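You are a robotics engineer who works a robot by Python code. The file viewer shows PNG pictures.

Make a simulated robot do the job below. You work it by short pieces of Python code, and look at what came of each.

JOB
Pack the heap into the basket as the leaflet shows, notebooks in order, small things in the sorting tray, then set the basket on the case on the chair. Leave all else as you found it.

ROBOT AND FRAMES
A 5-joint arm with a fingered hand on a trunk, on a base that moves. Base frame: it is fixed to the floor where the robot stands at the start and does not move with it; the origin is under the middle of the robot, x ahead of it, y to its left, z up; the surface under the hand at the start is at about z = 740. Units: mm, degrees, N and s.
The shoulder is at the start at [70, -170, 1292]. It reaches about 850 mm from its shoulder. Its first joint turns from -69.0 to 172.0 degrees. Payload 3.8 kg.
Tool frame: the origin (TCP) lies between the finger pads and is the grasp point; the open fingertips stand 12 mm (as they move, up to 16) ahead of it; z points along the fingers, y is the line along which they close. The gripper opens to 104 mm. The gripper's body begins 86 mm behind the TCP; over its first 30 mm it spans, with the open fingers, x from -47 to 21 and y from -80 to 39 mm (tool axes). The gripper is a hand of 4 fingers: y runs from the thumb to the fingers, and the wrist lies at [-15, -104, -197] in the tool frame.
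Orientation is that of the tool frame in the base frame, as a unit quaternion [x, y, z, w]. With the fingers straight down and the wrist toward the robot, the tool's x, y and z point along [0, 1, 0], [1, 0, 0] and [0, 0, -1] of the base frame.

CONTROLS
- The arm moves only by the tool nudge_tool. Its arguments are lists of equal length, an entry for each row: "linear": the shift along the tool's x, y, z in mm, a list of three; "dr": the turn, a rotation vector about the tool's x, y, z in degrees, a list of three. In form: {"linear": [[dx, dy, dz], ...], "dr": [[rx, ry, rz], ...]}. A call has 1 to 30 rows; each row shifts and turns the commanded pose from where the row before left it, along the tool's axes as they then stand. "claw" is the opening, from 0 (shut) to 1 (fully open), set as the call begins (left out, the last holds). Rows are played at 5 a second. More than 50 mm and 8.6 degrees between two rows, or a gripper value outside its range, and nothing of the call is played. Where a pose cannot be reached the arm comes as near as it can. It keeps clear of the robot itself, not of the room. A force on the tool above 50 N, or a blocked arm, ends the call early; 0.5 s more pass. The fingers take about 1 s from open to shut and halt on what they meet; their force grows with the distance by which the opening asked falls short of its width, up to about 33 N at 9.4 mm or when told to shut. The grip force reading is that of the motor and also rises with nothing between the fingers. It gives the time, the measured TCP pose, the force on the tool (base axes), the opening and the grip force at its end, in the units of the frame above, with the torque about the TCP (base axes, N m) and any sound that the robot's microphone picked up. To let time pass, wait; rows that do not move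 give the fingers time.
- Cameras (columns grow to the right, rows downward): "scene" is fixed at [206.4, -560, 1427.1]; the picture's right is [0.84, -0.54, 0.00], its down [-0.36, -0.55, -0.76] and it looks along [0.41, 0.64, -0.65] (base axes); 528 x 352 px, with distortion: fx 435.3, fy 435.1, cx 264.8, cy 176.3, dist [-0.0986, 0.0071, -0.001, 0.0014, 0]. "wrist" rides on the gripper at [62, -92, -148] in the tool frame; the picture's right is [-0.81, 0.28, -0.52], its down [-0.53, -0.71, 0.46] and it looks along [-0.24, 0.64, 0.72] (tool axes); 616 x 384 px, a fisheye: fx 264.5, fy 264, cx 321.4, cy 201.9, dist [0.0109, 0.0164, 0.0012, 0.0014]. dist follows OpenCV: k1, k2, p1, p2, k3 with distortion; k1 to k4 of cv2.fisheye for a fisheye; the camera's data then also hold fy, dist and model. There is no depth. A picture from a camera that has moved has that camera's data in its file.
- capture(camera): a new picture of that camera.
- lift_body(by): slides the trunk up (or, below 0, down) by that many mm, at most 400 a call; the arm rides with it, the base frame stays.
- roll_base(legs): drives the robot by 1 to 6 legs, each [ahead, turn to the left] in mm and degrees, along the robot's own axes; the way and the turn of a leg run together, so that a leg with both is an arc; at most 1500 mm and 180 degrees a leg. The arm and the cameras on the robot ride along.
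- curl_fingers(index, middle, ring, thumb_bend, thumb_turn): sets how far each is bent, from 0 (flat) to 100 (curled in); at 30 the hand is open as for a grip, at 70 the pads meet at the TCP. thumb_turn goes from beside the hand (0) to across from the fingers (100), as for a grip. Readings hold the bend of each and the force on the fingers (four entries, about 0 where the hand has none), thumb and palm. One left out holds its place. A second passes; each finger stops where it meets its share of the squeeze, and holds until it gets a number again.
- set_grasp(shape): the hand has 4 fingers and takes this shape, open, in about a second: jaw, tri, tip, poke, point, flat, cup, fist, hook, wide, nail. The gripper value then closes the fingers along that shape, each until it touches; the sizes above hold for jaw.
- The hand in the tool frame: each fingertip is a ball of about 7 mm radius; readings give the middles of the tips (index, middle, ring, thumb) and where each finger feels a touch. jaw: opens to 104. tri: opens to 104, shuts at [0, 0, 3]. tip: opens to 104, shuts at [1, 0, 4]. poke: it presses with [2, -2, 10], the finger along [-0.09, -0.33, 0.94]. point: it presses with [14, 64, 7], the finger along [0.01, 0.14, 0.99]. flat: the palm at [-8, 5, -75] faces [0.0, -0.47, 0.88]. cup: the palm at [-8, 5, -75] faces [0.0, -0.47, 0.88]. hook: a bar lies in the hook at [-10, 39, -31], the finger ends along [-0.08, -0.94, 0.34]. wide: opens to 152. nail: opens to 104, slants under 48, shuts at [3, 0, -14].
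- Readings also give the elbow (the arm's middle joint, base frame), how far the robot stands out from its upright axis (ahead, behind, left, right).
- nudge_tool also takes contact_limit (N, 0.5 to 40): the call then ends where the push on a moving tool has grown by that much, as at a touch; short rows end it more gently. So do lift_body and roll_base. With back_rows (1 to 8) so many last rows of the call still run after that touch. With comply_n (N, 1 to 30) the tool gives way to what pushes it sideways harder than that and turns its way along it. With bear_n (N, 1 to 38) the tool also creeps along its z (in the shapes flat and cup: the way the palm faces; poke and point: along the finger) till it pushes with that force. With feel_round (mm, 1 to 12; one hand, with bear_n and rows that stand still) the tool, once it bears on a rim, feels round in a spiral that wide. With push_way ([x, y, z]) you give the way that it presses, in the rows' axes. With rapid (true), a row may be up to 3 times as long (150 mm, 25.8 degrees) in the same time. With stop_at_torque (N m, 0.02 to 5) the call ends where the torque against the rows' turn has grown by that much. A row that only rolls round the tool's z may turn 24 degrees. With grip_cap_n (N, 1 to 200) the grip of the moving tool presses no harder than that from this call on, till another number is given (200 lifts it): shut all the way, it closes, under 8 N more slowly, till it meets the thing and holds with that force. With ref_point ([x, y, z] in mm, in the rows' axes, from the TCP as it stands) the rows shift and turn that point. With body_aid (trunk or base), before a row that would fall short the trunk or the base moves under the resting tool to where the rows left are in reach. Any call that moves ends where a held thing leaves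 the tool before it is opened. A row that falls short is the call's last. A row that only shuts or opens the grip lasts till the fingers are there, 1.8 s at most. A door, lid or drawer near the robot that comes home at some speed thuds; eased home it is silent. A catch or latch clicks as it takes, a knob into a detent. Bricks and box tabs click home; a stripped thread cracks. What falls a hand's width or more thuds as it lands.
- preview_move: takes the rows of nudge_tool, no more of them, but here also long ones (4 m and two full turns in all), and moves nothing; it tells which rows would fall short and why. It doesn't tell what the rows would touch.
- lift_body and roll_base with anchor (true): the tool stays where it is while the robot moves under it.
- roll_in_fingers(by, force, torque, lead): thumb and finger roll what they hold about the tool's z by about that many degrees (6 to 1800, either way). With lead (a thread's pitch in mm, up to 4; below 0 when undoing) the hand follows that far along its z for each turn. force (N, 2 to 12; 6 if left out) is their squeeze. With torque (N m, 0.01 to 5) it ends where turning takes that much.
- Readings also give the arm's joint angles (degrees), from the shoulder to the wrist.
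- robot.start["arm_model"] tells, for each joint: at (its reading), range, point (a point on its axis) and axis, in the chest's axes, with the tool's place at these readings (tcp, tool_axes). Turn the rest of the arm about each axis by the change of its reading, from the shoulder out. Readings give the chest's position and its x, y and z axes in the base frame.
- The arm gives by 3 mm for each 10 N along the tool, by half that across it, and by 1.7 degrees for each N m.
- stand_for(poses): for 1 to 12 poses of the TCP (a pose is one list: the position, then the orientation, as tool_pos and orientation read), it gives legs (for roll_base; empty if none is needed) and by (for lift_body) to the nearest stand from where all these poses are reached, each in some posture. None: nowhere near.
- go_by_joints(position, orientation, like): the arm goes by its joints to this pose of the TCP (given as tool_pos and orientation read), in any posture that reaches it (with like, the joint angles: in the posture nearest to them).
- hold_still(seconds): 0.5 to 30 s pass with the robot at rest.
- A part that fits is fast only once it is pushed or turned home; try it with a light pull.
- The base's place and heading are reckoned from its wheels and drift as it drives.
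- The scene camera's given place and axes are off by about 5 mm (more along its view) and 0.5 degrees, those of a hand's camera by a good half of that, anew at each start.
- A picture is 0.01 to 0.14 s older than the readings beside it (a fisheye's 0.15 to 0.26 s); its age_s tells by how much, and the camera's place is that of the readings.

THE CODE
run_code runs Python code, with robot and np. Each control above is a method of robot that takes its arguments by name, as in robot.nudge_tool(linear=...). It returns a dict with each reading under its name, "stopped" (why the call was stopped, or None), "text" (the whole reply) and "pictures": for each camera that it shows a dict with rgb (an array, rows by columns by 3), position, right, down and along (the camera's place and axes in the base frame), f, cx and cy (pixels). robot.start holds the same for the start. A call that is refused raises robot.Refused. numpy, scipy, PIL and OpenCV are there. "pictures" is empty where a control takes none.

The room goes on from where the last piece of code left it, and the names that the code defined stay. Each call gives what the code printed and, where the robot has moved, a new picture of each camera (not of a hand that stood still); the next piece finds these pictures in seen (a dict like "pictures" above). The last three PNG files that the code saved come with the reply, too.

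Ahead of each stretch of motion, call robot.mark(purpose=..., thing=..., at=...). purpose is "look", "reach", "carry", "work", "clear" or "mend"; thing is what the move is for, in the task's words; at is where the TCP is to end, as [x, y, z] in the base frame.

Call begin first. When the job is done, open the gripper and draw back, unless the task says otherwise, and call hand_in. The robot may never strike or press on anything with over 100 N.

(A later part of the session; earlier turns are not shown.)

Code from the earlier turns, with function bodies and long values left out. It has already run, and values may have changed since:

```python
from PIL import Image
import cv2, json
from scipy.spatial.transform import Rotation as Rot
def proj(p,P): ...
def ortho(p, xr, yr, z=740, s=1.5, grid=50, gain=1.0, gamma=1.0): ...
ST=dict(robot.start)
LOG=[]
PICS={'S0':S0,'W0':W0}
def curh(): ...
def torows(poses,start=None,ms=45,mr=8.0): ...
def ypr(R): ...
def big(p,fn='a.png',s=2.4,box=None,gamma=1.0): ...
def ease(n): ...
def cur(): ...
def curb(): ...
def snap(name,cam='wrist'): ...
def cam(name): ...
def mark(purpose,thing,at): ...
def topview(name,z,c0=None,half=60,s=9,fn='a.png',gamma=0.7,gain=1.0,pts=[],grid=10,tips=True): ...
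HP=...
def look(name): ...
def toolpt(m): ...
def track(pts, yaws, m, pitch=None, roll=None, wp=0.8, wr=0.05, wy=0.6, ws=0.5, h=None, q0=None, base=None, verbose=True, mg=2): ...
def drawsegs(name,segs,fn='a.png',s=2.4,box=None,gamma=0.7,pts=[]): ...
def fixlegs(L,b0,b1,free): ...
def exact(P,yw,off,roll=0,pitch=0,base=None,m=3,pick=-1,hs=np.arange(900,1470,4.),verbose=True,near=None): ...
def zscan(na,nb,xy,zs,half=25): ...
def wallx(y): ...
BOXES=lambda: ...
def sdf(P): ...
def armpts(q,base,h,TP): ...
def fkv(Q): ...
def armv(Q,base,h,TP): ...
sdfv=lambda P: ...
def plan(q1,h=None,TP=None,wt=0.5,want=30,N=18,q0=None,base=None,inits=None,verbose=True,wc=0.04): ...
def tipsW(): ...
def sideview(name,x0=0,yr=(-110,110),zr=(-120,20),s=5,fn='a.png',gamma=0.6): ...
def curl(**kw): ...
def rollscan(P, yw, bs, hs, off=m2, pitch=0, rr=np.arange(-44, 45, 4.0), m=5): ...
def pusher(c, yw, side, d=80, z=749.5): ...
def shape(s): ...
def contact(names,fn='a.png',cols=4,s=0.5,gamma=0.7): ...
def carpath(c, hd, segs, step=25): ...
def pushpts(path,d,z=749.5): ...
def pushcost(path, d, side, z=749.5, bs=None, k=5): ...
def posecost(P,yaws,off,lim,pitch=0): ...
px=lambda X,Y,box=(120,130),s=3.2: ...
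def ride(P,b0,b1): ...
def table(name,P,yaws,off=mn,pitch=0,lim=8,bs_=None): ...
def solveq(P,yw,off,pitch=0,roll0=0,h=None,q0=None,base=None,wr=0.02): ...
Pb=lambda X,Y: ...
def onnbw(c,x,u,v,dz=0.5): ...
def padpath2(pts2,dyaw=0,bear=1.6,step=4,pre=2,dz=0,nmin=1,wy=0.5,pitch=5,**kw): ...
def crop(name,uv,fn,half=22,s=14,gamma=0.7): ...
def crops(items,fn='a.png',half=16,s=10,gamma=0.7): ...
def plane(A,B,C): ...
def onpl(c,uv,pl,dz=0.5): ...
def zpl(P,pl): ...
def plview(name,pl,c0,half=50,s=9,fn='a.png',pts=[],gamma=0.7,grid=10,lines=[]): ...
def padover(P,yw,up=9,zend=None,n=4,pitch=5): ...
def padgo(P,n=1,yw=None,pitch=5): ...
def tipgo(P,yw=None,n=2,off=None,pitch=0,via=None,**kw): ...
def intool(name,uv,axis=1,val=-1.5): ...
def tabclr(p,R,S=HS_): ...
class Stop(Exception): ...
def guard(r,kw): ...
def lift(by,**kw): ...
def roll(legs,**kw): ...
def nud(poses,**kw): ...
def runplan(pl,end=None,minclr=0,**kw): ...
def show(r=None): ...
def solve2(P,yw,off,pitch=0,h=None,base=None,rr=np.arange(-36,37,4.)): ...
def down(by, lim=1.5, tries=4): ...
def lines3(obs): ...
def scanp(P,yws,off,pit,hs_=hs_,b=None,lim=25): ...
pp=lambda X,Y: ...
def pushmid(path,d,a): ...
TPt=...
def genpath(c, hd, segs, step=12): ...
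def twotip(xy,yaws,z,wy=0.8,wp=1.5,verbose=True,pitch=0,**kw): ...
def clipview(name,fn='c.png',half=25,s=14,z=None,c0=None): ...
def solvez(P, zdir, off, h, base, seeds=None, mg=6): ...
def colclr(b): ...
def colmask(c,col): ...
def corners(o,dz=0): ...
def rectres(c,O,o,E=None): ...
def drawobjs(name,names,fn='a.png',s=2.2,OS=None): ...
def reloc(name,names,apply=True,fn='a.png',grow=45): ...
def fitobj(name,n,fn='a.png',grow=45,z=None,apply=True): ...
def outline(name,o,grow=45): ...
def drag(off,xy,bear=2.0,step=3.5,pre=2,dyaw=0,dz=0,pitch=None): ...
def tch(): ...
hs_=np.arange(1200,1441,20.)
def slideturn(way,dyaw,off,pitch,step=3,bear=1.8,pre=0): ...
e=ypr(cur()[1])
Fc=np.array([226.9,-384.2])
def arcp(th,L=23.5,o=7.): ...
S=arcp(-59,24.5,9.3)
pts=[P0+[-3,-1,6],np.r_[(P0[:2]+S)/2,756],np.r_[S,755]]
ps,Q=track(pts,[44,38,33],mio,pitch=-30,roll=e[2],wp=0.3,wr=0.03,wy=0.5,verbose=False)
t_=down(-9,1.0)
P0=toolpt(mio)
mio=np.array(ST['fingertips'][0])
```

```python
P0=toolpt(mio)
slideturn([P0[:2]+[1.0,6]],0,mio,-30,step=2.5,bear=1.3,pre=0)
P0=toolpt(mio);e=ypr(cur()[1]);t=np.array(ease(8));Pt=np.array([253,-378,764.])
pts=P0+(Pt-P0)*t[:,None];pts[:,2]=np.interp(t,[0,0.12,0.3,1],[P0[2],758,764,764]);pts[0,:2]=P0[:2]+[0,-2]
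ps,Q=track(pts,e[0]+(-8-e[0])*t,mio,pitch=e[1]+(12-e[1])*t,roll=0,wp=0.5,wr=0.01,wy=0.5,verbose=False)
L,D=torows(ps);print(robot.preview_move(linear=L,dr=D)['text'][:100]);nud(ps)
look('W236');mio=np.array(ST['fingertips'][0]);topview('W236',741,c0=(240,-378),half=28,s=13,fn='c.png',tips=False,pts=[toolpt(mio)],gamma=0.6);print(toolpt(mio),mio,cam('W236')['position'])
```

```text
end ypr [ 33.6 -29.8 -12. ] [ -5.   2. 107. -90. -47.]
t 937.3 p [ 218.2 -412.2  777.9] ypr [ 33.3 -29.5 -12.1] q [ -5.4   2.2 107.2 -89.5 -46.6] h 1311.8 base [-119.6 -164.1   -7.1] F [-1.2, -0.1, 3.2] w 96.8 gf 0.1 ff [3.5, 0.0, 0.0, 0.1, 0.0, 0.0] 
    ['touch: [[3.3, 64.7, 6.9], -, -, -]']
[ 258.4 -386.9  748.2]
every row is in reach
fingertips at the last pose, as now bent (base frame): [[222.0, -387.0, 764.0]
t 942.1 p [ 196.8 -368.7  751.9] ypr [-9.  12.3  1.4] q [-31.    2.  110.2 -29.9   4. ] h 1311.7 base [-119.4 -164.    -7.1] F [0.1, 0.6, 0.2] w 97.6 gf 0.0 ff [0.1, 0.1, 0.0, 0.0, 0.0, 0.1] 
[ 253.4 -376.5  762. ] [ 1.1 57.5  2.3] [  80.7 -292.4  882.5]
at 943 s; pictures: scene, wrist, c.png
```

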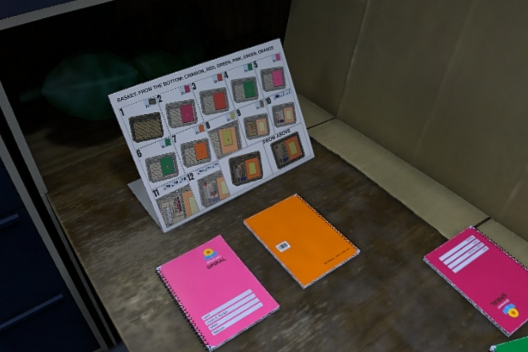

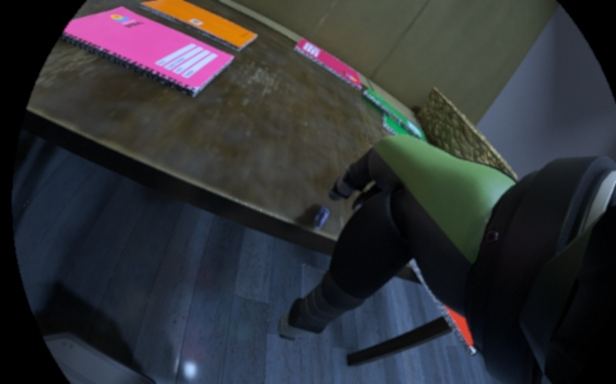

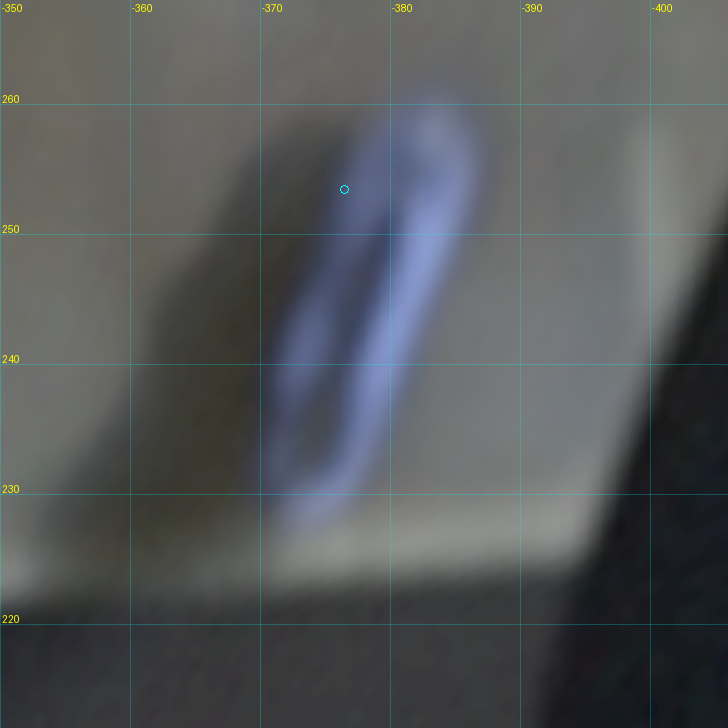

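```python
tipgo([250,-379.9,756],n=1,off=mio,pitch=12);print(toolpt(mio))
t_=down(-14,1.2);mio=np.array(ST['fingertips'][0]);P0=toolpt(mio);print(t_,P0,mio)
snap('W237');topview('W237',741,c0=(235,-376),half=28,s=13,fn='b.png',tips=False,pts=[toolpt(mio)],gamma=0.6)
lat=(P0[:2]-[227.5,-372.5])@[np.sin(np.radians(18)),np.cos(np.radians(18))];print('lateral',lat)
if t_ and abs(lat)<2.3:
    u=np.array([np.cos(np.radians(162)),np.sin(np.radians(162))])
    slideturn([P0[:2]+u*14],0,mio,12,step=2.5,bear=1.8,pre=2)
    look('W238');mio=np.array(ST['fingertips'][0]);topview('W238',741,c0=(230,-374),half=28,s=13,fn='c.png',tips=False,pts=[toolpt(mio)],gamma=0.6);print(toolpt(mio),mio)
```

```text
t 945.4 p [ 193.4 -373.   747.4] ypr [-9.  12.4  1.2] q [-31.2   2.7 109.1 -28.7   4.6] h 1311.7 base [-119.3 -164.3   -7.1] F [-0.3, 0.2, 0.2] w 97.6 gf 0.1 ff [0.0, 0.0, 0.0, 0.0, 0.0, 0.0] 
[ 249.6 -380.7  757.5]
t 947.1 p [ 194.5 -372.4  735.9] ypr [-9.  12.4  1.2] q [-31.2   2.9 109.5 -29.    4.8] h 1298.5 base [-119.  -164.4   -7.1] F [-0.6, -0.7, 0.3] w 90.8 gf 0.1 ff [0.7, 0.1, 0.0, 0.0, 0.0, 0.0] STOP the force on the tool changed by as much as was asked; the commanded pose is now the measured one
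    ['touch: [[-0.4, 57.3, 8.1], -, -, -]']
True [ 251.1 -381.4  747.1] [ 0.  58.3  1.3]
lateral -1.1596519712320976
end ypr [-9.  11.9  1.4] [-33.   3. 111. -29.   5.]
t 951.5 p [ 180.9 -368.   735.6] ypr [-8.9 12.2  1.3] q [-33.4   2.5 110.3 -27.8   4.5] h 1298.5 base [-119.2 -164.3   -7.1] F [0.6, -0.5, 2.3] w 90.1 gf 0.0 ff [2.5, 0.0, 0.0, 0.0, 0.0, 0.0] 
    ['touch: [[-0.1, 56.4, 6.5], -, -, -]']
[ 237.5 -376.8  746.6]
[ 236.8 -376.3  746.3] [ 0.5 57.2  2. ]
at 952 s; pictures: scene, wrist, b.png, c.png
```

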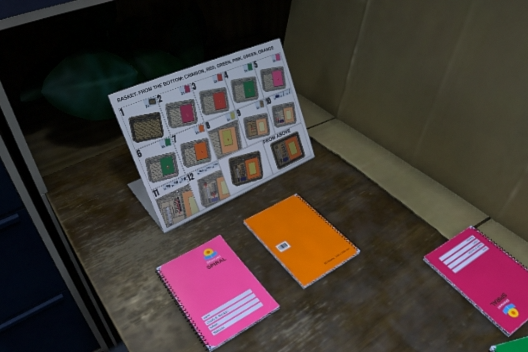

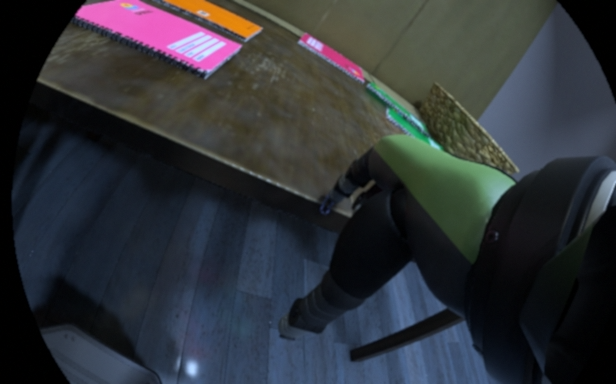

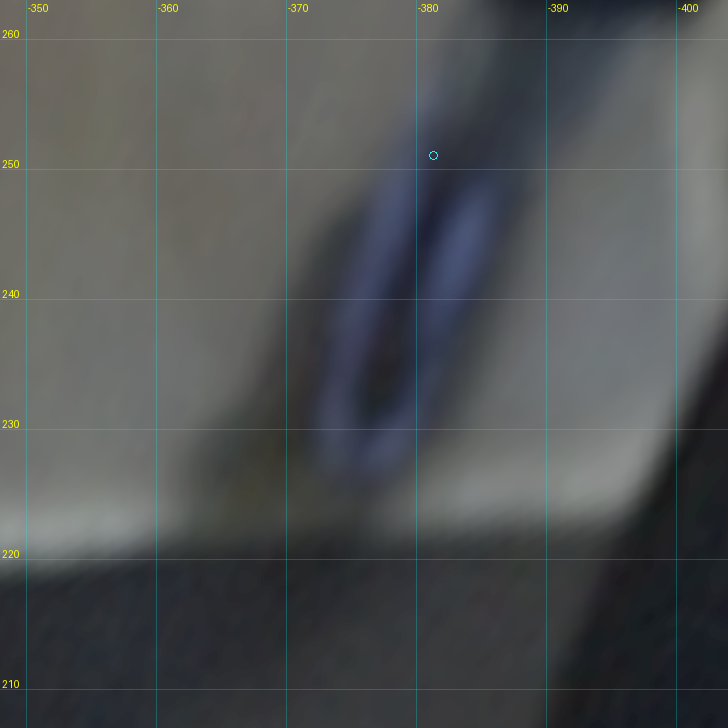

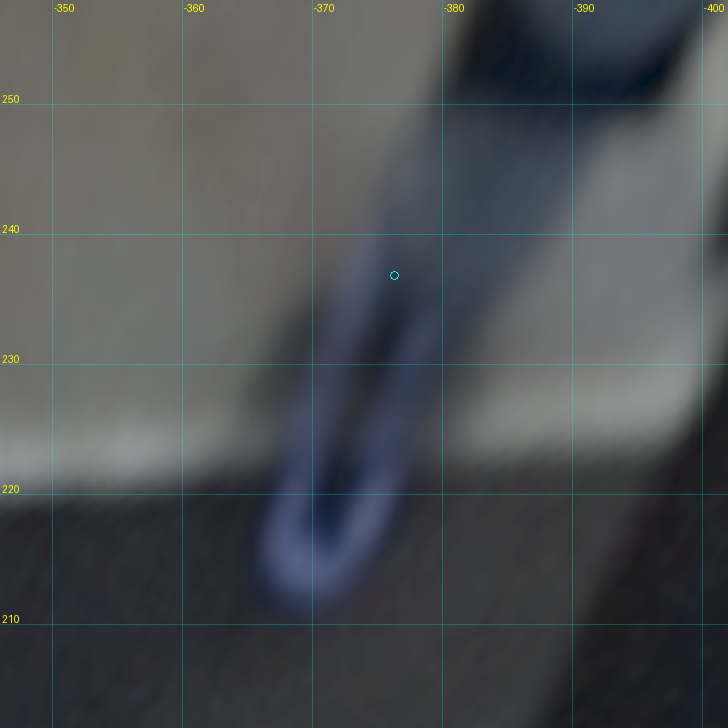

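```python
mark('reach','purple paper clip on the table',[214,-369.5,743])
lift(8,contact_limit=10);lift(11)
mm=np.array([0.5,-0.5,3.5]);MF=np.array([217.4,-370.4,742.2]);ud=np.array([np.cos(np.radians(-15)),np.sin(np.radians(-15)),0])
dh=curh()-1292
P0=toolpt(mm);e=ypr(cur()[1]);t=np.array(ease(10));pts=P0+(MF-24*ud+[0,0,dh]-P0)*t[:,None]
ps,Q=track(pts,e[0]+(-15-e[0])*t,mm,pitch=e[1]+(70-e[1])*t,roll=10,wp=0.5,wr=0.01,wy=0.5)
L,D=torows(ps);print(robot.preview_move(linear=L,dr=D)['text'][:100]);nud(ps,claw=0.24)
lift(-dh+1)
look('W239');big(PICS['W239'],'a.png',s=8,box=(255,180,385,300),gamma=0.5);print(toolpt(mm),ST['fingertips'],tipsW()[[0,3]],cam('W239')['position'])
```

```text
t 953.6 p [ 181.  -368.4  743.9] ypr [-9.  11.9  1.4] q [-33.3   2.4 110.1 -27.8   4.5] h 1308.2 base [-118.8 -164.3   -7.1] F [0.2, 0.6, 0.0] w 90.0 gf 0.0 ff [0.3, 0.1, 0.0, 0.1, 0.1, 0.0] 
    ['touch: [[-0.7, 45.3, 12.0], -, -, -]']
t 954.6 p [ 180.9 -368.7  754.3] ypr [-9.  11.9  1.4] q [-33.2   2.4 109.8 -27.7   4.5] h 1318.9 base [-119.3 -163.3   -7.1] F [-0.3, 0.3, -0.7] w 96.5 gf 0.1 ff [0.1, 0.1, 0.0, 0.1, 0.0, 0.1] 
    ['heard: thud']
   0 q [-35.   3. 108. -20.   5.] ypr [-9.5 16.4  2.3] err 0.01
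   3 q [-36.   3.  97.  11.   7.] ypr [-11.3  34.1   5.9] err 0.0
   6 q [-30.   2.  76.  46.   7.] ypr [-13.4  54.5   9.2] err 0.0
   9 q [-20.   1.  52.  76.   5.] ypr [-15.1  70.8  10.4] err 0.0
would fall short: row 10 (row 10: the arm would meet the robot's body; short by 1.0 mm and 4.0 degre
t 959.2 p [ 190.5 -364.9  770.2] ypr [-14.7  67.9  10.2] q [-22.4   1.4  58.1  69.3   5.4] h 1318.7 base [-119.7 -163.4   -7.1] F [0.4, 0.3, 0.6] w 26.1 gf 0.1 ff [0.0, 0.0, 0.0, 0.0, 0.0, 0.0] 
    ["out of reach, approached as far as the arm can: row 10 (row 10: the arm would meet the robot's body; short by 1.0 mm and 3.0 degrees)"]
Traceback (most recent call last):
  File "code447", line 8, in <module>
    L,D=torows(ps);print(robot.preview_move(linear=L,dr=D)['text'][:100]);nud(ps,claw=0.24)
                                                                          ~~~^^^^^^^^^^^^^^
  File "code334", line 12, in nud
    def nud(poses,**kw): return guard(_nud0(poses,**kw),kw)
                                ~~~~~^^^^^^^^^^^^^^^^^^^^^^
  File "code334", line 5, in guard
    if any(k.startswith('out of reach') for k in r): raise Stop('fell short')
                                                     ^^^^^^^^^^^^^^^^^^^^^^^^
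Stop: fell short
at 959 s; pictures: scene, wrist
```

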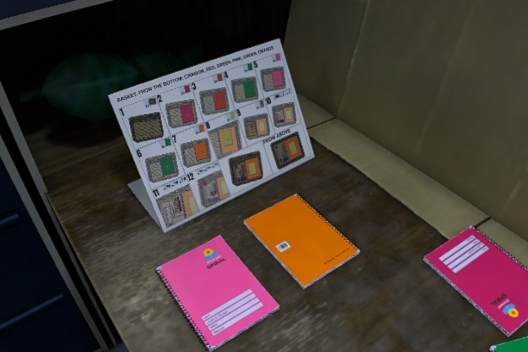

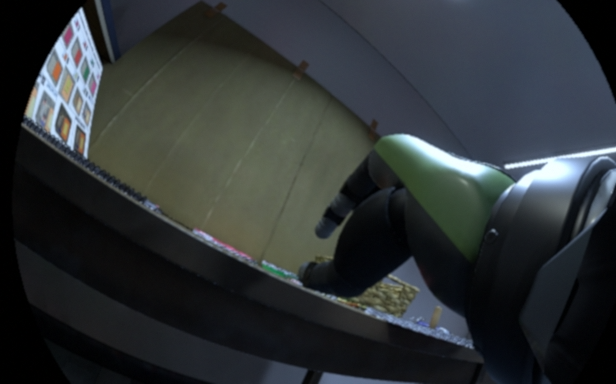

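```python
import inspect
p=snap('W239');big(p,'a.png',2.2)
p=snap('S239','scene');big(p,'b.png',2.4)
```

```text
at 959 s; pictures: a.png, b.png
```

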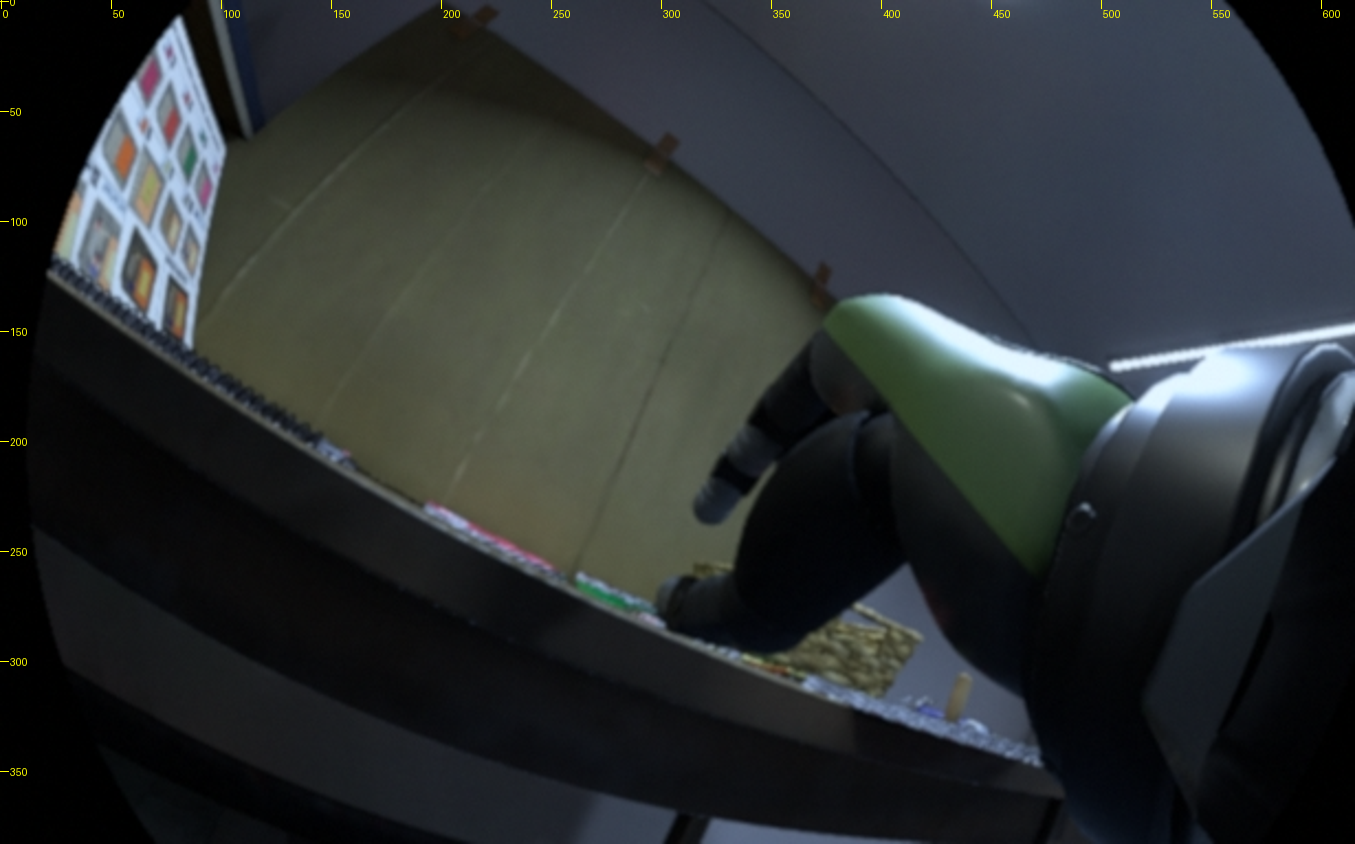

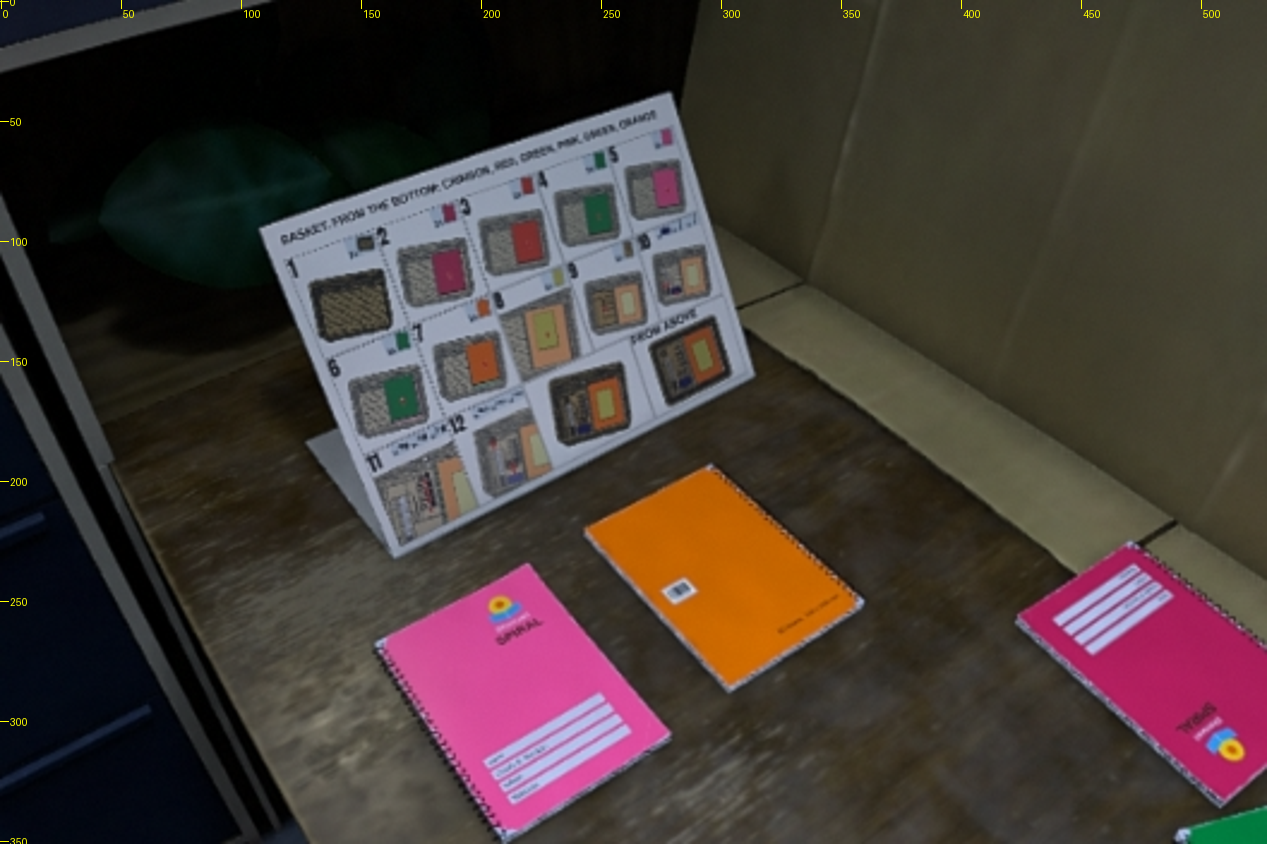

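```python
print(hs_)
for P in [(150,-420,800),(170,-430,820),(130,-450,780)]:
    print(P)
    for pit in (-10,-20,-28): scanp(P,[-40,-30,-20,-10,0],[0,0,0],pit,hs_=np.arange(1300,1487,10.),lim=30)
print(TPt.shape,TPt.min(0),TPt.max(0),HP.shape)
```

```text
[1200. 1220. 1240. 1260. 1280. 1300. 1320. 1340. 1360. 1380. 1400. 1420. 1440.]
(150, -420, 800)
  pit -10 yaw -40 [(1300, 8), (1320, 9), (1340, 9), (1360, 10), (1380, 10), (1400, 11), (1420, 11), (1440, 12), (1460, 12), (1480, 12)]
  pit -10 yaw -30 [(1300, 2), (1320, 2), (1340, 3), (1360, 3), (1380, 4), (1400, 4), (1420, 5), (1440, 5), (1460, 5), (1480, 6)]
  pit -10 yaw -20 [(1300, -2), (1320, -2), (1340, -1), (1360, -1), (1380, 0), (1400, 0), (1420, 0), (1440, 0), (1460, 0), (1480, 0)]
  pit -10 yaw -10 [(1300, -7), (1320, -6), (1340, -6), (1360, -5), (1380, -5), (1400, -5), (1420, -5), (1440, -4), (1460, -4), (1480, -4)]
  pit -10 yaw 0 [(1300, -11), (1320, -11), (1340, -11), (1360, -10), (1380, -10), (1400, -10), (1420, -10), (1440, -9), (1460, -9), (1480, -9)]
  pit -20 yaw -40 [(1300, -1), (1320, -1), (1340, 0), (1360, 0), (1380, 0), (1400, 1), (1420, 1), (1440, 2), (1460, 2), (1480, 3)]
  pit -20 yaw -30 [(1300, -4), (1320, -3), (1340, -3), (1360, -2), (1380, -2), (1400, -1), (1420, -1), (1440, 0), (1460, 0), (1480, 0)]
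  pit -20 yaw -20 [(1300, -6), (1320, -6), (1340, -5), (1360, -5), (1380, -4), (1400, -4), (1420, -4), (1440, -3), (1460, -3), (1480, -3)]
  pit -20 yaw -10 [(1300, -8), (1320, -8), (1340, -8), (1360, -7), (1380, -7), (1400, -7), (1420, -6), (1440, -6), (1460, -6), (1480, -5)]
  pit -20 yaw 0 [(1300, -11), (1320, -11), (1340, -10), (1360, -10), (1380, -10), (1400, -9), (1420, -9), (1440, -9), (1460, -9), (1480, -8)]
  pit -28 yaw -40 [(1300, -7), (1320, -7), (1340, -6), (1360, -6), (1380, -5), (1400, -5), (1420, -4), (1440, -4), (1460, -3), (1480, -3)]
  pit -28 yaw -30 [(1300, -8), (1320, -7), (1340, -7), (1360, -6), (1380, -6), (1400, -6), (1420, -5), (1440, -5), (1460, -4), (1480, -4)]
  pit -28 yaw -20 [(1300, -8), (1320, -8), (1340, -8), (1360, -7), (1380, -7), (1400, -6), (1420, -6), (1440, -6), (1460, -5), (1480, -5)]
  pit -28 yaw -10 [(1300, -9), (1320, -9), (1340, -8), (1360, -8), (1380, -8), (1400, -7), (1420, -7), (1440, -7), (1460, -6), (1480, -6)]
  pit -28 yaw 0 [(1300, -10), (1320, -10), (1340, -10), (1360, -9), (1380, -9), (1400, -9), (1420, -8), (1440, -8), (1460, -8), (1480, -7)]
(170, -430, 820)
  pit -10 yaw -40 [(1300, 5), (1320, 6), (1340, 7), (1360, 8), (1380, 8), (1400, 9), (1420, 9), (1440, 10), (1460, 10), (1480, 11)]
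  pit -10 yaw -30 [(1300, 0), (1320, 0), (1340, 1), (1360, 2), (1380, 2), (1400, 3), (1420, 3), (1440, 4), (1460, 4), (1480, 4)]
  pit -10 yaw -20 [(1300, -4), (1320, -3), (1340, -3), (1360, -2), (1380, -2), (1400, -1), (1420, -1), (1440, -1), (1460, 0), (1480, 0)]
  pit -10 yaw -10 [(1300, -8), (1320, -8), (1340, -7), (1360, -7), (1380, -6), (1400, -6), (1420, -6), (1440, -5), (1460, -5), (1480, -5)]
  pit -10 yaw 0 [(1300, -13), (1320, -12), (1340, -12), (1360, -12), (1380, -11), (1400, -11), (1420, -11), (1440, -10), (1460, -10), (1480, -10)]
  pit -20 yaw -40 [(1300, -3), (1320, -2), (1340, -2), (1360, -1), (1380, 0), (1400, 0), (1420, 0), (1440, 0), (1460, 1), (1480, 1)]
  pit -20 yaw -30 [(1300, -5), (1320, -5), (1340, -4), (1360, -4), (1380, -3), (1400, -3), (1420, -2), (1440, -2), (1460, -1), (1480, -1)]
  pit -20 yaw -20 [(1300, -8), (1320, -7), (1340, -7), (1360, -6), (1380, -6), (1400, -5), (1420, -5), (1440, -4), (1460, -4), (1480, -4)]
  pit -20 yaw -10 [(1300, -10), (1320, -9), (1340, -9), (1360, -9), (1380, -8), (1400, -8), (1420, -7), (1440, -7), (1460, -7), (1480, -6)]
  pit -20 yaw 0 [(1300, -13), (1320, -12), (1340, -12), (1360, -11), (1380, -11), (1400, -11), (1420, -10), (1440, -10), (1460, -10), (1480, -9)]
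  pit -28 yaw -40 [(1300, -9), (1320, -8), (1340, -8), (1360, -7), (1380, -7), (1400, -6), (1420, -6), (1440, -5), (1460, -5), (1480, -4)]
  pit -28 yaw -30 [(1300, -9), (1320, -9), (1340, -8), (1360, -8), (1380, -7), (1400, -7), (1420, -6), (1440, -6), (1460, -5), (1480, -5)]
  pit -28 yaw -20 [(1300, -10), (1320, -9), (1340, -9), (1360, -8), (1380, -8), (1400, -8), (1420, -7), (1440, -7), (1460, -6), (1480, -6)]
  pit -28 yaw -10 [(1300, -10), (1320, -10), (1340, -10), (1360, -9), (1380, -9), (1400, -9), (1420, -8), (1440, -8), (1460, -7), (1480, -7)]
  pit -28 yaw 0 [(1300, -12), (1320, -11), (1340, -11), (1360, -10), (1380, -10), (1400, -10), (1420, -9), (1440, -9), (1460, -9), (1480, -8)]
(130, -450, 780)
  pit -10 yaw -40 [(1300, 3), (1320, 4), (1340, 5), (1360, 6), (1380, 7), (1400, 7), (1420, 8), (1440, 8), (1460, 9), (1480, 9)]
  pit -10 yaw -30 [(1300, -1), (1320, 0), (1340, 0), (1360, 0), (1380, 1), (1400, 1), (1420, 2), (1440, 2), (1460, 2), (1480, 3)]
  pit -10 yaw -20 [(1300, -5), (1320, -5), (1340, -4), (1360, -4), (1380, -3), (1400, -3), (1420, -2), (1440, -2), (1460, -2), (1480, -2)]
  pit -10 yaw -10 [(1300, -10), (1320, -9), (1340, -9), (1360, -8), (1380, -8), (1400, -7), (1420, -7), (1440, -7), (1460, -7), (1480, -6)]
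  pit -10 yaw 0 [(1300, -14), (1320, -14), (1340, -13), (1360, -13), (1380, -13), (1400, -12), (1420, -12), (1440, -12), (1460, -12), (1480, -11)]
  pit -20 yaw -40 [(1300, -6), (1320, -5), (1340, -4), (1360, -4), (1380, -3), (1400, -2), (1420, -2), (1440, -1), (1460, 0), (1480, 0)]
  pit -20 yaw -30 [(1300, -8), (1320, -7), (1340, -7), (1360, -6), (1380, -5), (1400, -5), (1420, -4), (1440, -4), (1460, -3), (1480, -3)]
  pit -20 yaw -20 [(1300, -10), (1320, -9), (1340, -9), (1360, -8), (1380, -8), (1400, -7), (1420, -7), (1440, -6), (1460, -6), (1480, -6)]
  pit -20 yaw -10 [(1300, -12), (1320, -12), (1340, -11), (1360, -11), (1380, -10), (1400, -10), (1420, -9), (1440, -9), (1460, -9), (1480, -8)]
  pit -20 yaw 0 [(1300, -15), (1320, -14), (1340, -14), (1360, -13), (1380, -13), (1400, -13), (1420, -12), (1440, -12), (1460, -12), (1480, -11)]
  pit -28 yaw -40 [(1300, -12), (1320, -12), (1340, -11), (1360, -10), (1380, -10), (1400, -9), (1420, -8), (1440, -8), (1460, -7), (1480, -7)]
  pit -28 yaw -30 [(1300, -12), (1320, -12), (1340, -11), (1360, -10), (1380, -10), (1400, -9), (1420, -9), (1440, -8), (1460, -8), (1480, -7)]
  pit -28 yaw -20 [(1300, -13), (1320, -12), (1340, -12), (1360, -11), (1380, -10), (1400, -10), (1420, -9), (1440, -9), (1460, -9), (1480, -8)]
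  pit -28 yaw -10 [(1300, -13), (1320, -13), (1340, -12), (1360, -12), (1380, -11), (1400, -11), (1420, -10), (1440, -10), (1460, -10), (1480, -9)]
  pit -28 yaw 0 [(1300, -15), (1320, -14), (1340, -14), (1360, -13), (1380, -13), (1400, -12), (1420, -12), (1440, -11), (1460, -11), (1480, -11)]
(9, 3) [ -47. -122. -148.] [92. 58. 10.] (14, 3)
at 959 s; pictures: none, as the robot has not moved
```

```python
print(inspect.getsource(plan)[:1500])
s=solve2((140,-400,790),-20,[0,0,0],pitch=-22);print(s)
```

```text
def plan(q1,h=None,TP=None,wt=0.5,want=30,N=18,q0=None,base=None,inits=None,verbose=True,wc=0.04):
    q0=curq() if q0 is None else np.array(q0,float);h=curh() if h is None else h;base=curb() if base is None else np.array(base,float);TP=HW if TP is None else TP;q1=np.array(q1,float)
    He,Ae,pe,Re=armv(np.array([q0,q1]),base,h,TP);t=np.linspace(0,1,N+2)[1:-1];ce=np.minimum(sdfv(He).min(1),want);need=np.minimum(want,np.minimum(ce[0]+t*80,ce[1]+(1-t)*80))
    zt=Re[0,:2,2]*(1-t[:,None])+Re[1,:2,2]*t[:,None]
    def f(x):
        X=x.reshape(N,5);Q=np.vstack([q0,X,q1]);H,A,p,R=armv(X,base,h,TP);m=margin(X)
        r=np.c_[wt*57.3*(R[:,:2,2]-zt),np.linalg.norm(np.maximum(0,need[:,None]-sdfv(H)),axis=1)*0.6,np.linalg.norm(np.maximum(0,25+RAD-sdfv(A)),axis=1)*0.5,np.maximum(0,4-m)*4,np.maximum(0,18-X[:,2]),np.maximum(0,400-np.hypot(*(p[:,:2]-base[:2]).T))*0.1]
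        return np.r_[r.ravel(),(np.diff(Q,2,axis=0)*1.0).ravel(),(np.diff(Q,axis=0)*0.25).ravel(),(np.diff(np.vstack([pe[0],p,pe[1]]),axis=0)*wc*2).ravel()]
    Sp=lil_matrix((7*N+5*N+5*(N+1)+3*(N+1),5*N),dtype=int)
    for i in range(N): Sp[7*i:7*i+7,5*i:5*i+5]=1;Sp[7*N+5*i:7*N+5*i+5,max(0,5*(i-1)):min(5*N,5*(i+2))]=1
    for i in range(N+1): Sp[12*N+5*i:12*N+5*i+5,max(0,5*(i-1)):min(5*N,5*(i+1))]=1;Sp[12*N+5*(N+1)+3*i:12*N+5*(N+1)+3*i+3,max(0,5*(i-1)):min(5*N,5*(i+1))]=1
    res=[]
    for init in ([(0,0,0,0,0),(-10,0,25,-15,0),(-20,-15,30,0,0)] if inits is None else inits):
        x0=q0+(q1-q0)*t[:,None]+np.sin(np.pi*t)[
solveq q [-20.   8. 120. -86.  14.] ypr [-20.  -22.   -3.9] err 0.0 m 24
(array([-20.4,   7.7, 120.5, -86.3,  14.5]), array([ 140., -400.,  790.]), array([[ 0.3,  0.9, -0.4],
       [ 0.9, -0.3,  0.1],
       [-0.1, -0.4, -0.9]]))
at 959 s; pictures: none, as the robot has not moved
```

```python
p0,R0=cur();e=ypr(R0);n=16;t=np.array(ease(n));P1=np.array([140,-410,790.])
pts=p0+(P1-p0)*np.minimum(1,t*1.5)[:,None]+np.sin(np.pi*t)[:,None]*np.array([10,-10,10])
ps,Q=track(pts,e[0]+(-21-e[0])*t,[0,0,0],pitch=e[1]+(-22-e[1])*t,roll=e[2]+(-4-e[2])*t,wy=0.3)
H,A,p,R=armv(Q,curb(),curh(),HP);print(np.round(sdfv(H).min(1)),Q[:,1].round())
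L,D=torows(ps);print(len(L),robot.preview_move(linear=L,dr=D)['text'])
```

```text
0 q [-25.   2.  65.  62.   7.] ypr [-15.2  64.2  11.5] err 0.02
   3 q [-35.   8.  87.  34.  17.] ypr [-16.2  48.3  16.4] err 0.0
   6 q [-41.  15. 106.   3.  28.] ypr [-16.2  29.   16.4] err 0.0
   9 q [-40.  18. 120. -33.  29.] ypr [-17.2  10.2   8.2] err 0.02
   12 q [-30.  12. 124. -67.  22.] ypr [-20.8  -8.   -0.1] err 0.0
   15 q [-20.   9. 120. -88.  15.] ypr [-20.8 -22.9  -5.5] err 0.01
[67. 72. 75. 74. 76. 75. 73. 72. 70. 65. 61. 56. 52. 48. 47. 45.] [ 2.  3.  5.  8. 10. 13. 15. 17. 17. 18. 16. 14. 12. 11. 10.  9.]
16 every row is in reach
fingertips at the last pose, as now bent (base frame): [[123.0, -423.0, 779.0], [120.0, -426.0, 835.0], [116.0, -441.0, 845.0], [90.0, -409.0, 795.0]]
at 959 s; pictures: scene, wrist
```

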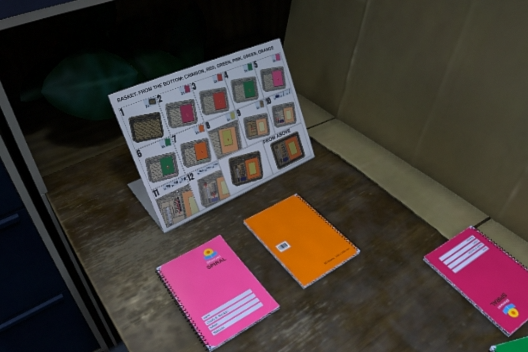

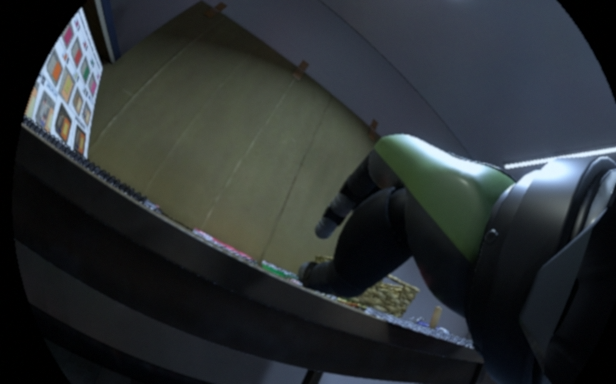

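```python
mark('look','small purple paper clip',P1)
nud(ps)
look('W240')
def avg(name,n=12,camn='wrist'):
    p=snap(name,camn);a=[p['rgb'].astype(float)]
    for i in range(n-1): a.append(robot.capture(camera=camn)['pictures'][camn]['rgb'].astype(float))
    print('diff',np.abs(a[0]-a[-1]).mean());p['f32']=np.mean(a,0);p['rgb']=np.clip(np.round(p['f32']),0,255).astype(np.uint8);return p
p=avg('W240',6);big(p,'a.png',2.2,gamma=0.6)
ortho(cam('W240'),(0,500),(-650,-100),z=0,s=1.8,grid=50,gamma=0.6).save('b.png')
```

```text
t 962.8 p [ 140.5 -409.2  791. ] ypr [-21.1 -23.3  -5.4] q [-19.3   8.8 119.9 -88.6  14.9] h 1318.7 base [-119.  -163.4   -7.1] F [0.4, 0.1, -0.1] w 26.3 gf 0.0 ff [0.0, 0.1, 0.0, 0.0, 0.0, 0.1] 
diff 10.156118946158008
at 963 s; pictures: scene, wrist, a.png, b.png
```

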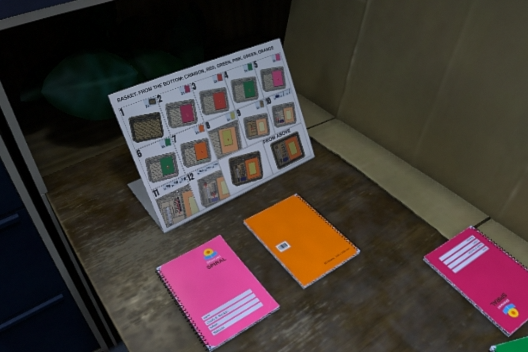

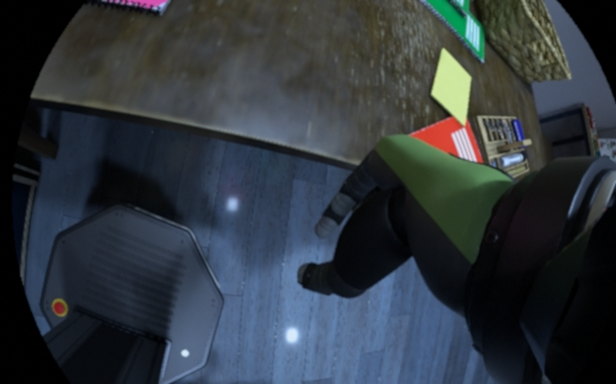

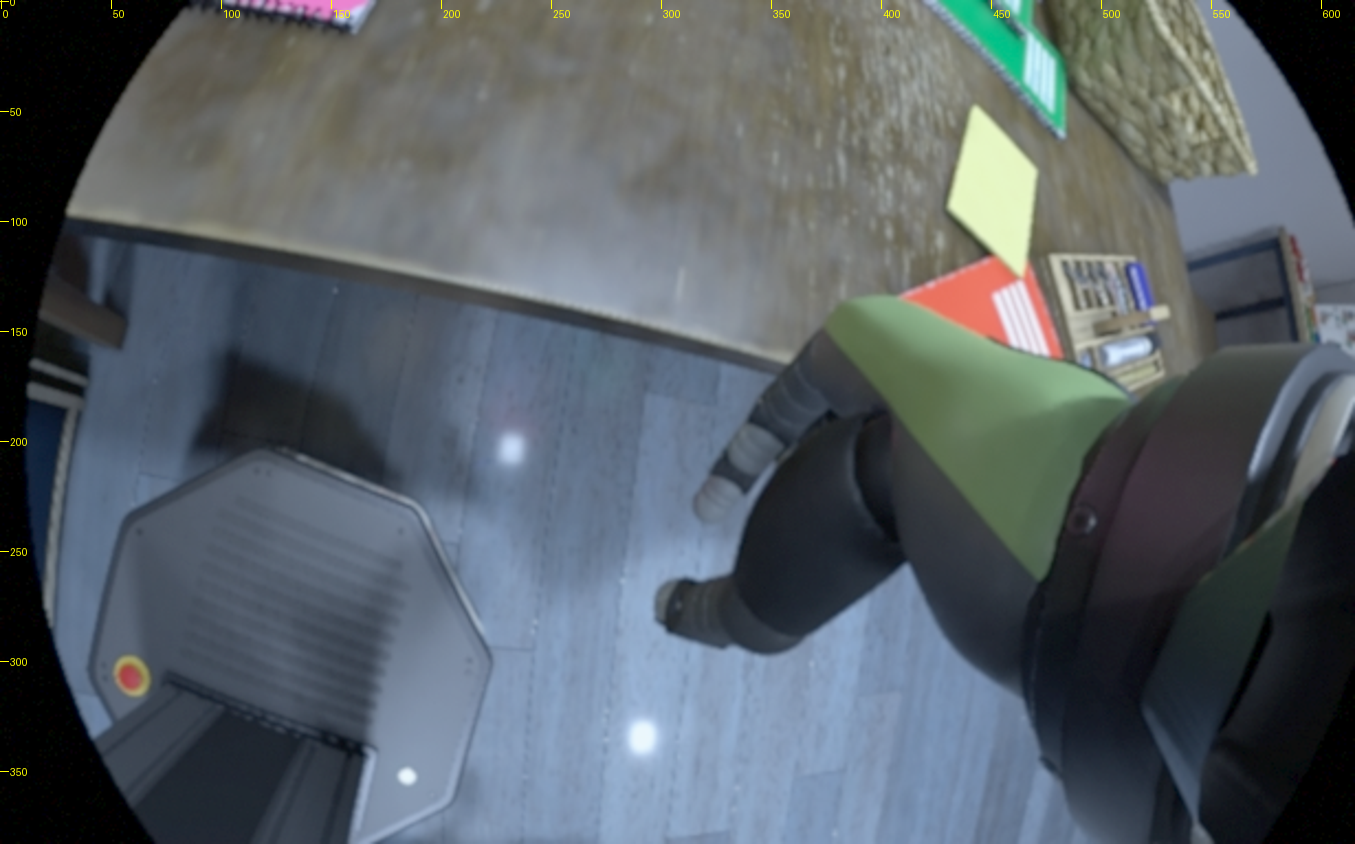

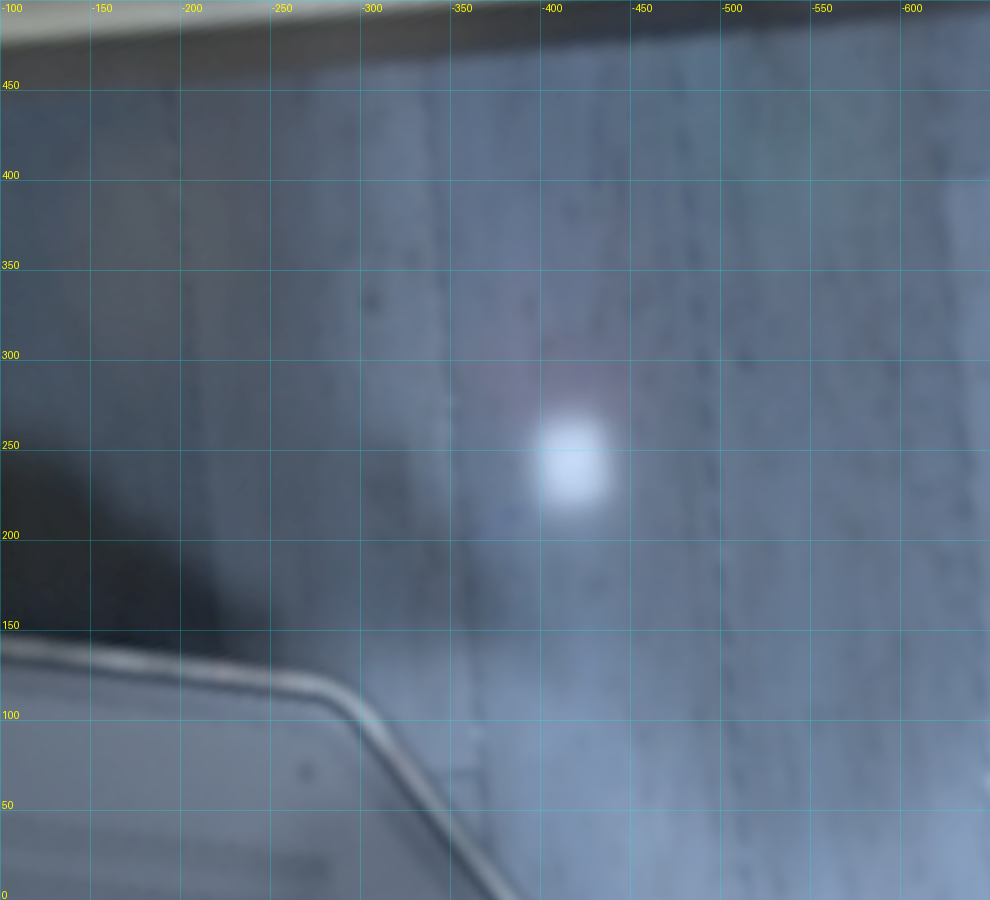

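```python
p=avg('W240',40)
c=cam('W240')
def orthof(c,img,xr,yr,z,s):
    H=int((xr[1]-xr[0])*s);W=int((yr[1]-yr[0])*s);xs=xr[1]-(np.arange(H)+.5)/s;ys=yr[1]-(np.arange(W)+.5)/s
    P=np.stack(np.broadcast_arrays(xs[:,None],ys[None,:],np.full((1,1),float(z))),-1);uv=proj(c,P).astype(np.float32);return cv2.remap(img.astype(np.float32),uv[...,0],uv[...,1],cv2.INTER_CUBIC)
o=orthof(c,p['f32'],(60,460),(-600,-200),0,2.2);l=np.log(o+5);hpz=l-cv2.GaussianBlur(l,(0,0),25)
Image.fromarray(np.clip(128+hpz*900,0,255).astype(np.uint8)).save('a.png')
ch=hpz[...,2]-hpz[...,1];Image.fromarray(np.clip(128+ch*3000,0,255).astype(np.uint8)).save('b.png')
i=np.unravel_index(np.argmax(ch),ch.shape);print(460-i[0]/2.2,-200-i[1]/2.2,ch.max())
```

```text
diff 6.184270156926407
138.63636363636368 -218.1818181818182 0.068553925
at 963 s; pictures: a.png, b.png
```

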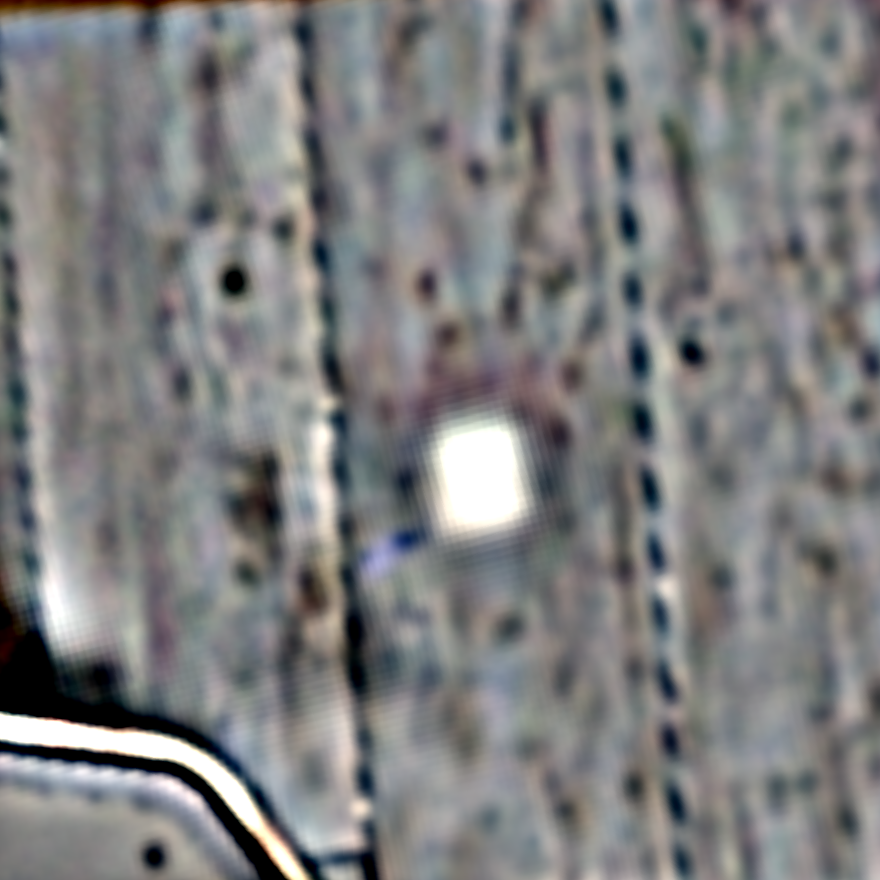

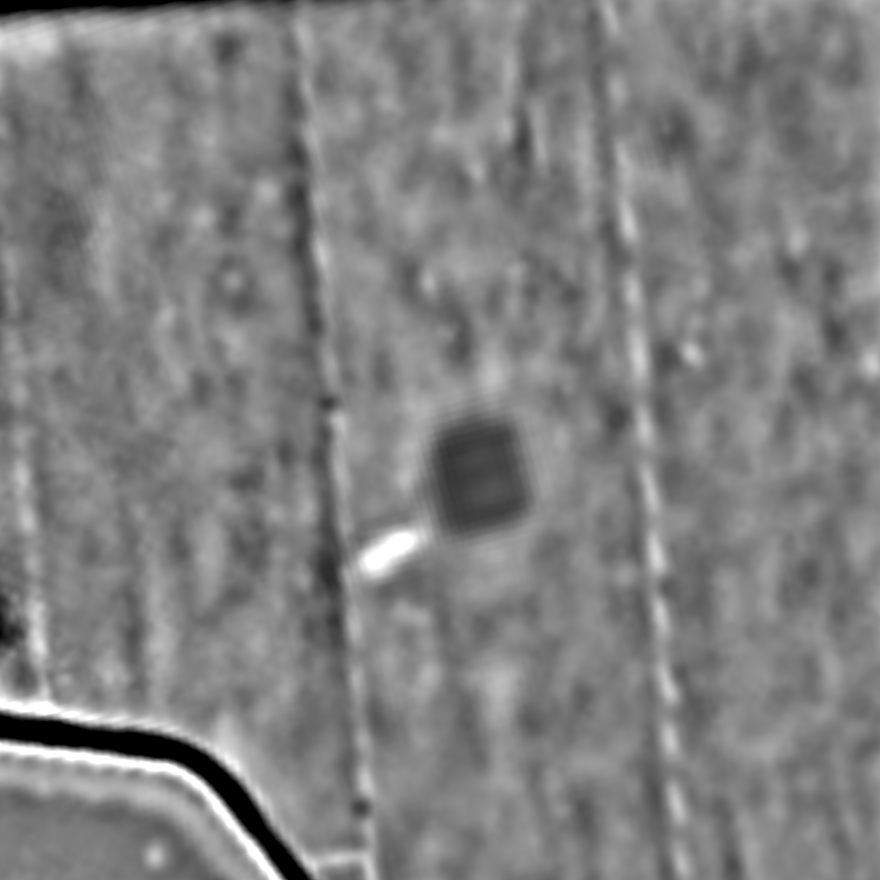

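```python
last=None
for i,r in enumerate(LOG):
    if 'tool_pos' not in r or 'fingertips' not in r: continue
    R=Rot.from_quat(r['orientation']).as_matrix();T=np.array(r['tool_pos'])+np.array(r['fingertips'])@R.T
    zmin=T[[0,3],2].min()
    if r['shape'] in ('nail','tip','tri') and zmin<754 and r['clock']>150 and r['clock']<620:
        print(i,r['clock'],r['shape'],'w',r['gripper_width'],'gf',r['gripper_force'],'Fz',r['force'][2],'ff',r['finger forces'][0],r['finger forces'][4],'z',T[[0,3],2].round(1),'xy',T[[0,3],:2].mean(0).round(),'ypr',ypr(R).round(),r['fingertips'][0],r['fingertips'][3])
```

```text
257 340.2 tip w 17.4 gf 0.1 Fz -0.1 ff 0.0 1.3 z [749.4 750.6] xy [ 636. -540.] ypr [-17.   2. -10.] [0.7, 16.9, 5.3] [-0.2, -17.1, 3.1]
258 340.8 tip w 18.8 gf 0.1 Fz 0.0 ff 0.1 1.4 z [749.5 750.7] xy [ 636. -541.] ypr [-17.   2. -10.] [0.7, 16.9, 5.3] [-0.6, -17.4, 3.2]
259 342.2 tip w 0.2 gf 6.0 Fz 2.2 ff 6.0 6.0 z [749.2 750.1] xy [ 630. -537.] ypr [-17.   2. -10.] [2.6, 2.5, 3.8] [-0.9, -11.2, 3.0]
317 418.8 tip w 16.1 gf 0.1 Fz 0.7 ff 0.2 0.4 z [752.  750.9] xy [ 829. -538.] ypr [-44.   4.   2.] [1.3, 14.9, 3.8] [0.0, -15.6, 2.7]
318 419.3 tip w 17.6 gf 0.0 Fz 0.8 ff 0.4 0.4 z [752.  750.9] xy [ 829. -538.] ypr [-44.   4.   2.] [1.3, 14.9, 3.8] [0.0, -15.6, 2.7]
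319 420.0 tip w 12.7 gf 0.1 Fz 2.3 ff 2.2 0.1 z [753.6 751.5] xy [ 831. -537.] ypr [-44.   4.   2.] [-0.3, 14.1, 3.6] [-1.2, -16.2, 3.4]
320 421.7 tip w 0.2 gf 4.7 Fz 2.3 ff 0.0 0.1 z [751.9 752.5] xy [ 830. -534.] ypr [-44.   4.   2.] [1.2, 3.8, 4.3] [-0.2, -6.9, 2.9]
330 432.8 nail w 17.6 gf 0.0 Fz 1.7 ff 1.2 0.0 z [752.4 750.9] xy [ 830. -535.] ypr [-44.   4.   2.] [2.9, 15.8, -13.4] [1.4, -17.6, -14.3]
331 433.3 nail w 17.6 gf 0.0 Fz 1.9 ff 2.4 0.0 z [752.5 751. ] xy [ 830. -535.] ypr [-44.   4.   2.] [2.9, 15.8, -13.4] [1.4, -17.6, -14.3]
332 435.2 nail w 1.5 gf 5.2 Fz 2.6 ff 5.1 2.4 z [751.5 751.3] xy [ 830. -534.] ypr [-44.   4.   2.] [5.4, 5.0, -15.1] [2.8, -7.6, -15.9]
385 508.1 tip w 51.2 gf 0.1 Fz 0.7 ff 0.4 0.1 z [752.9 751.6] xy [ 821. -527.] ypr [ -7.   2. -13.] [-0.2, 33.8, 4.0] [0.1, -34.2, 3.1]
386 508.6 tip w 51.9 gf 0.1 Fz 0.9 ff 1.0 0.0 z [753.  751.7] xy [ 821. -527.] ypr [ -7.   2. -13.] [-0.2, 33.8, 4.0] [0.1, -34.2, 3.1]
460 606.9 nail w 4.6 gf 4.9 Fz 24.6 ff 26.8 26.7 z [747.1 747.6] xy [ 406. -786.] ypr [-68.   4.  -6.] [4.9, 0.9, -17.6] [4.0, -9.1, -18.7]
461 607.4 nail w 0.4 gf 4.9 Fz 20.0 ff 18.3 16.6 z [746.2 746.7] xy [ 409. -787.] ypr [-68.   4.  -6.] [4.8, 2.2, -15.9] [2.3, -8.7, -17.0]
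at 963 s; pictures: none, as the robot has not moved
```

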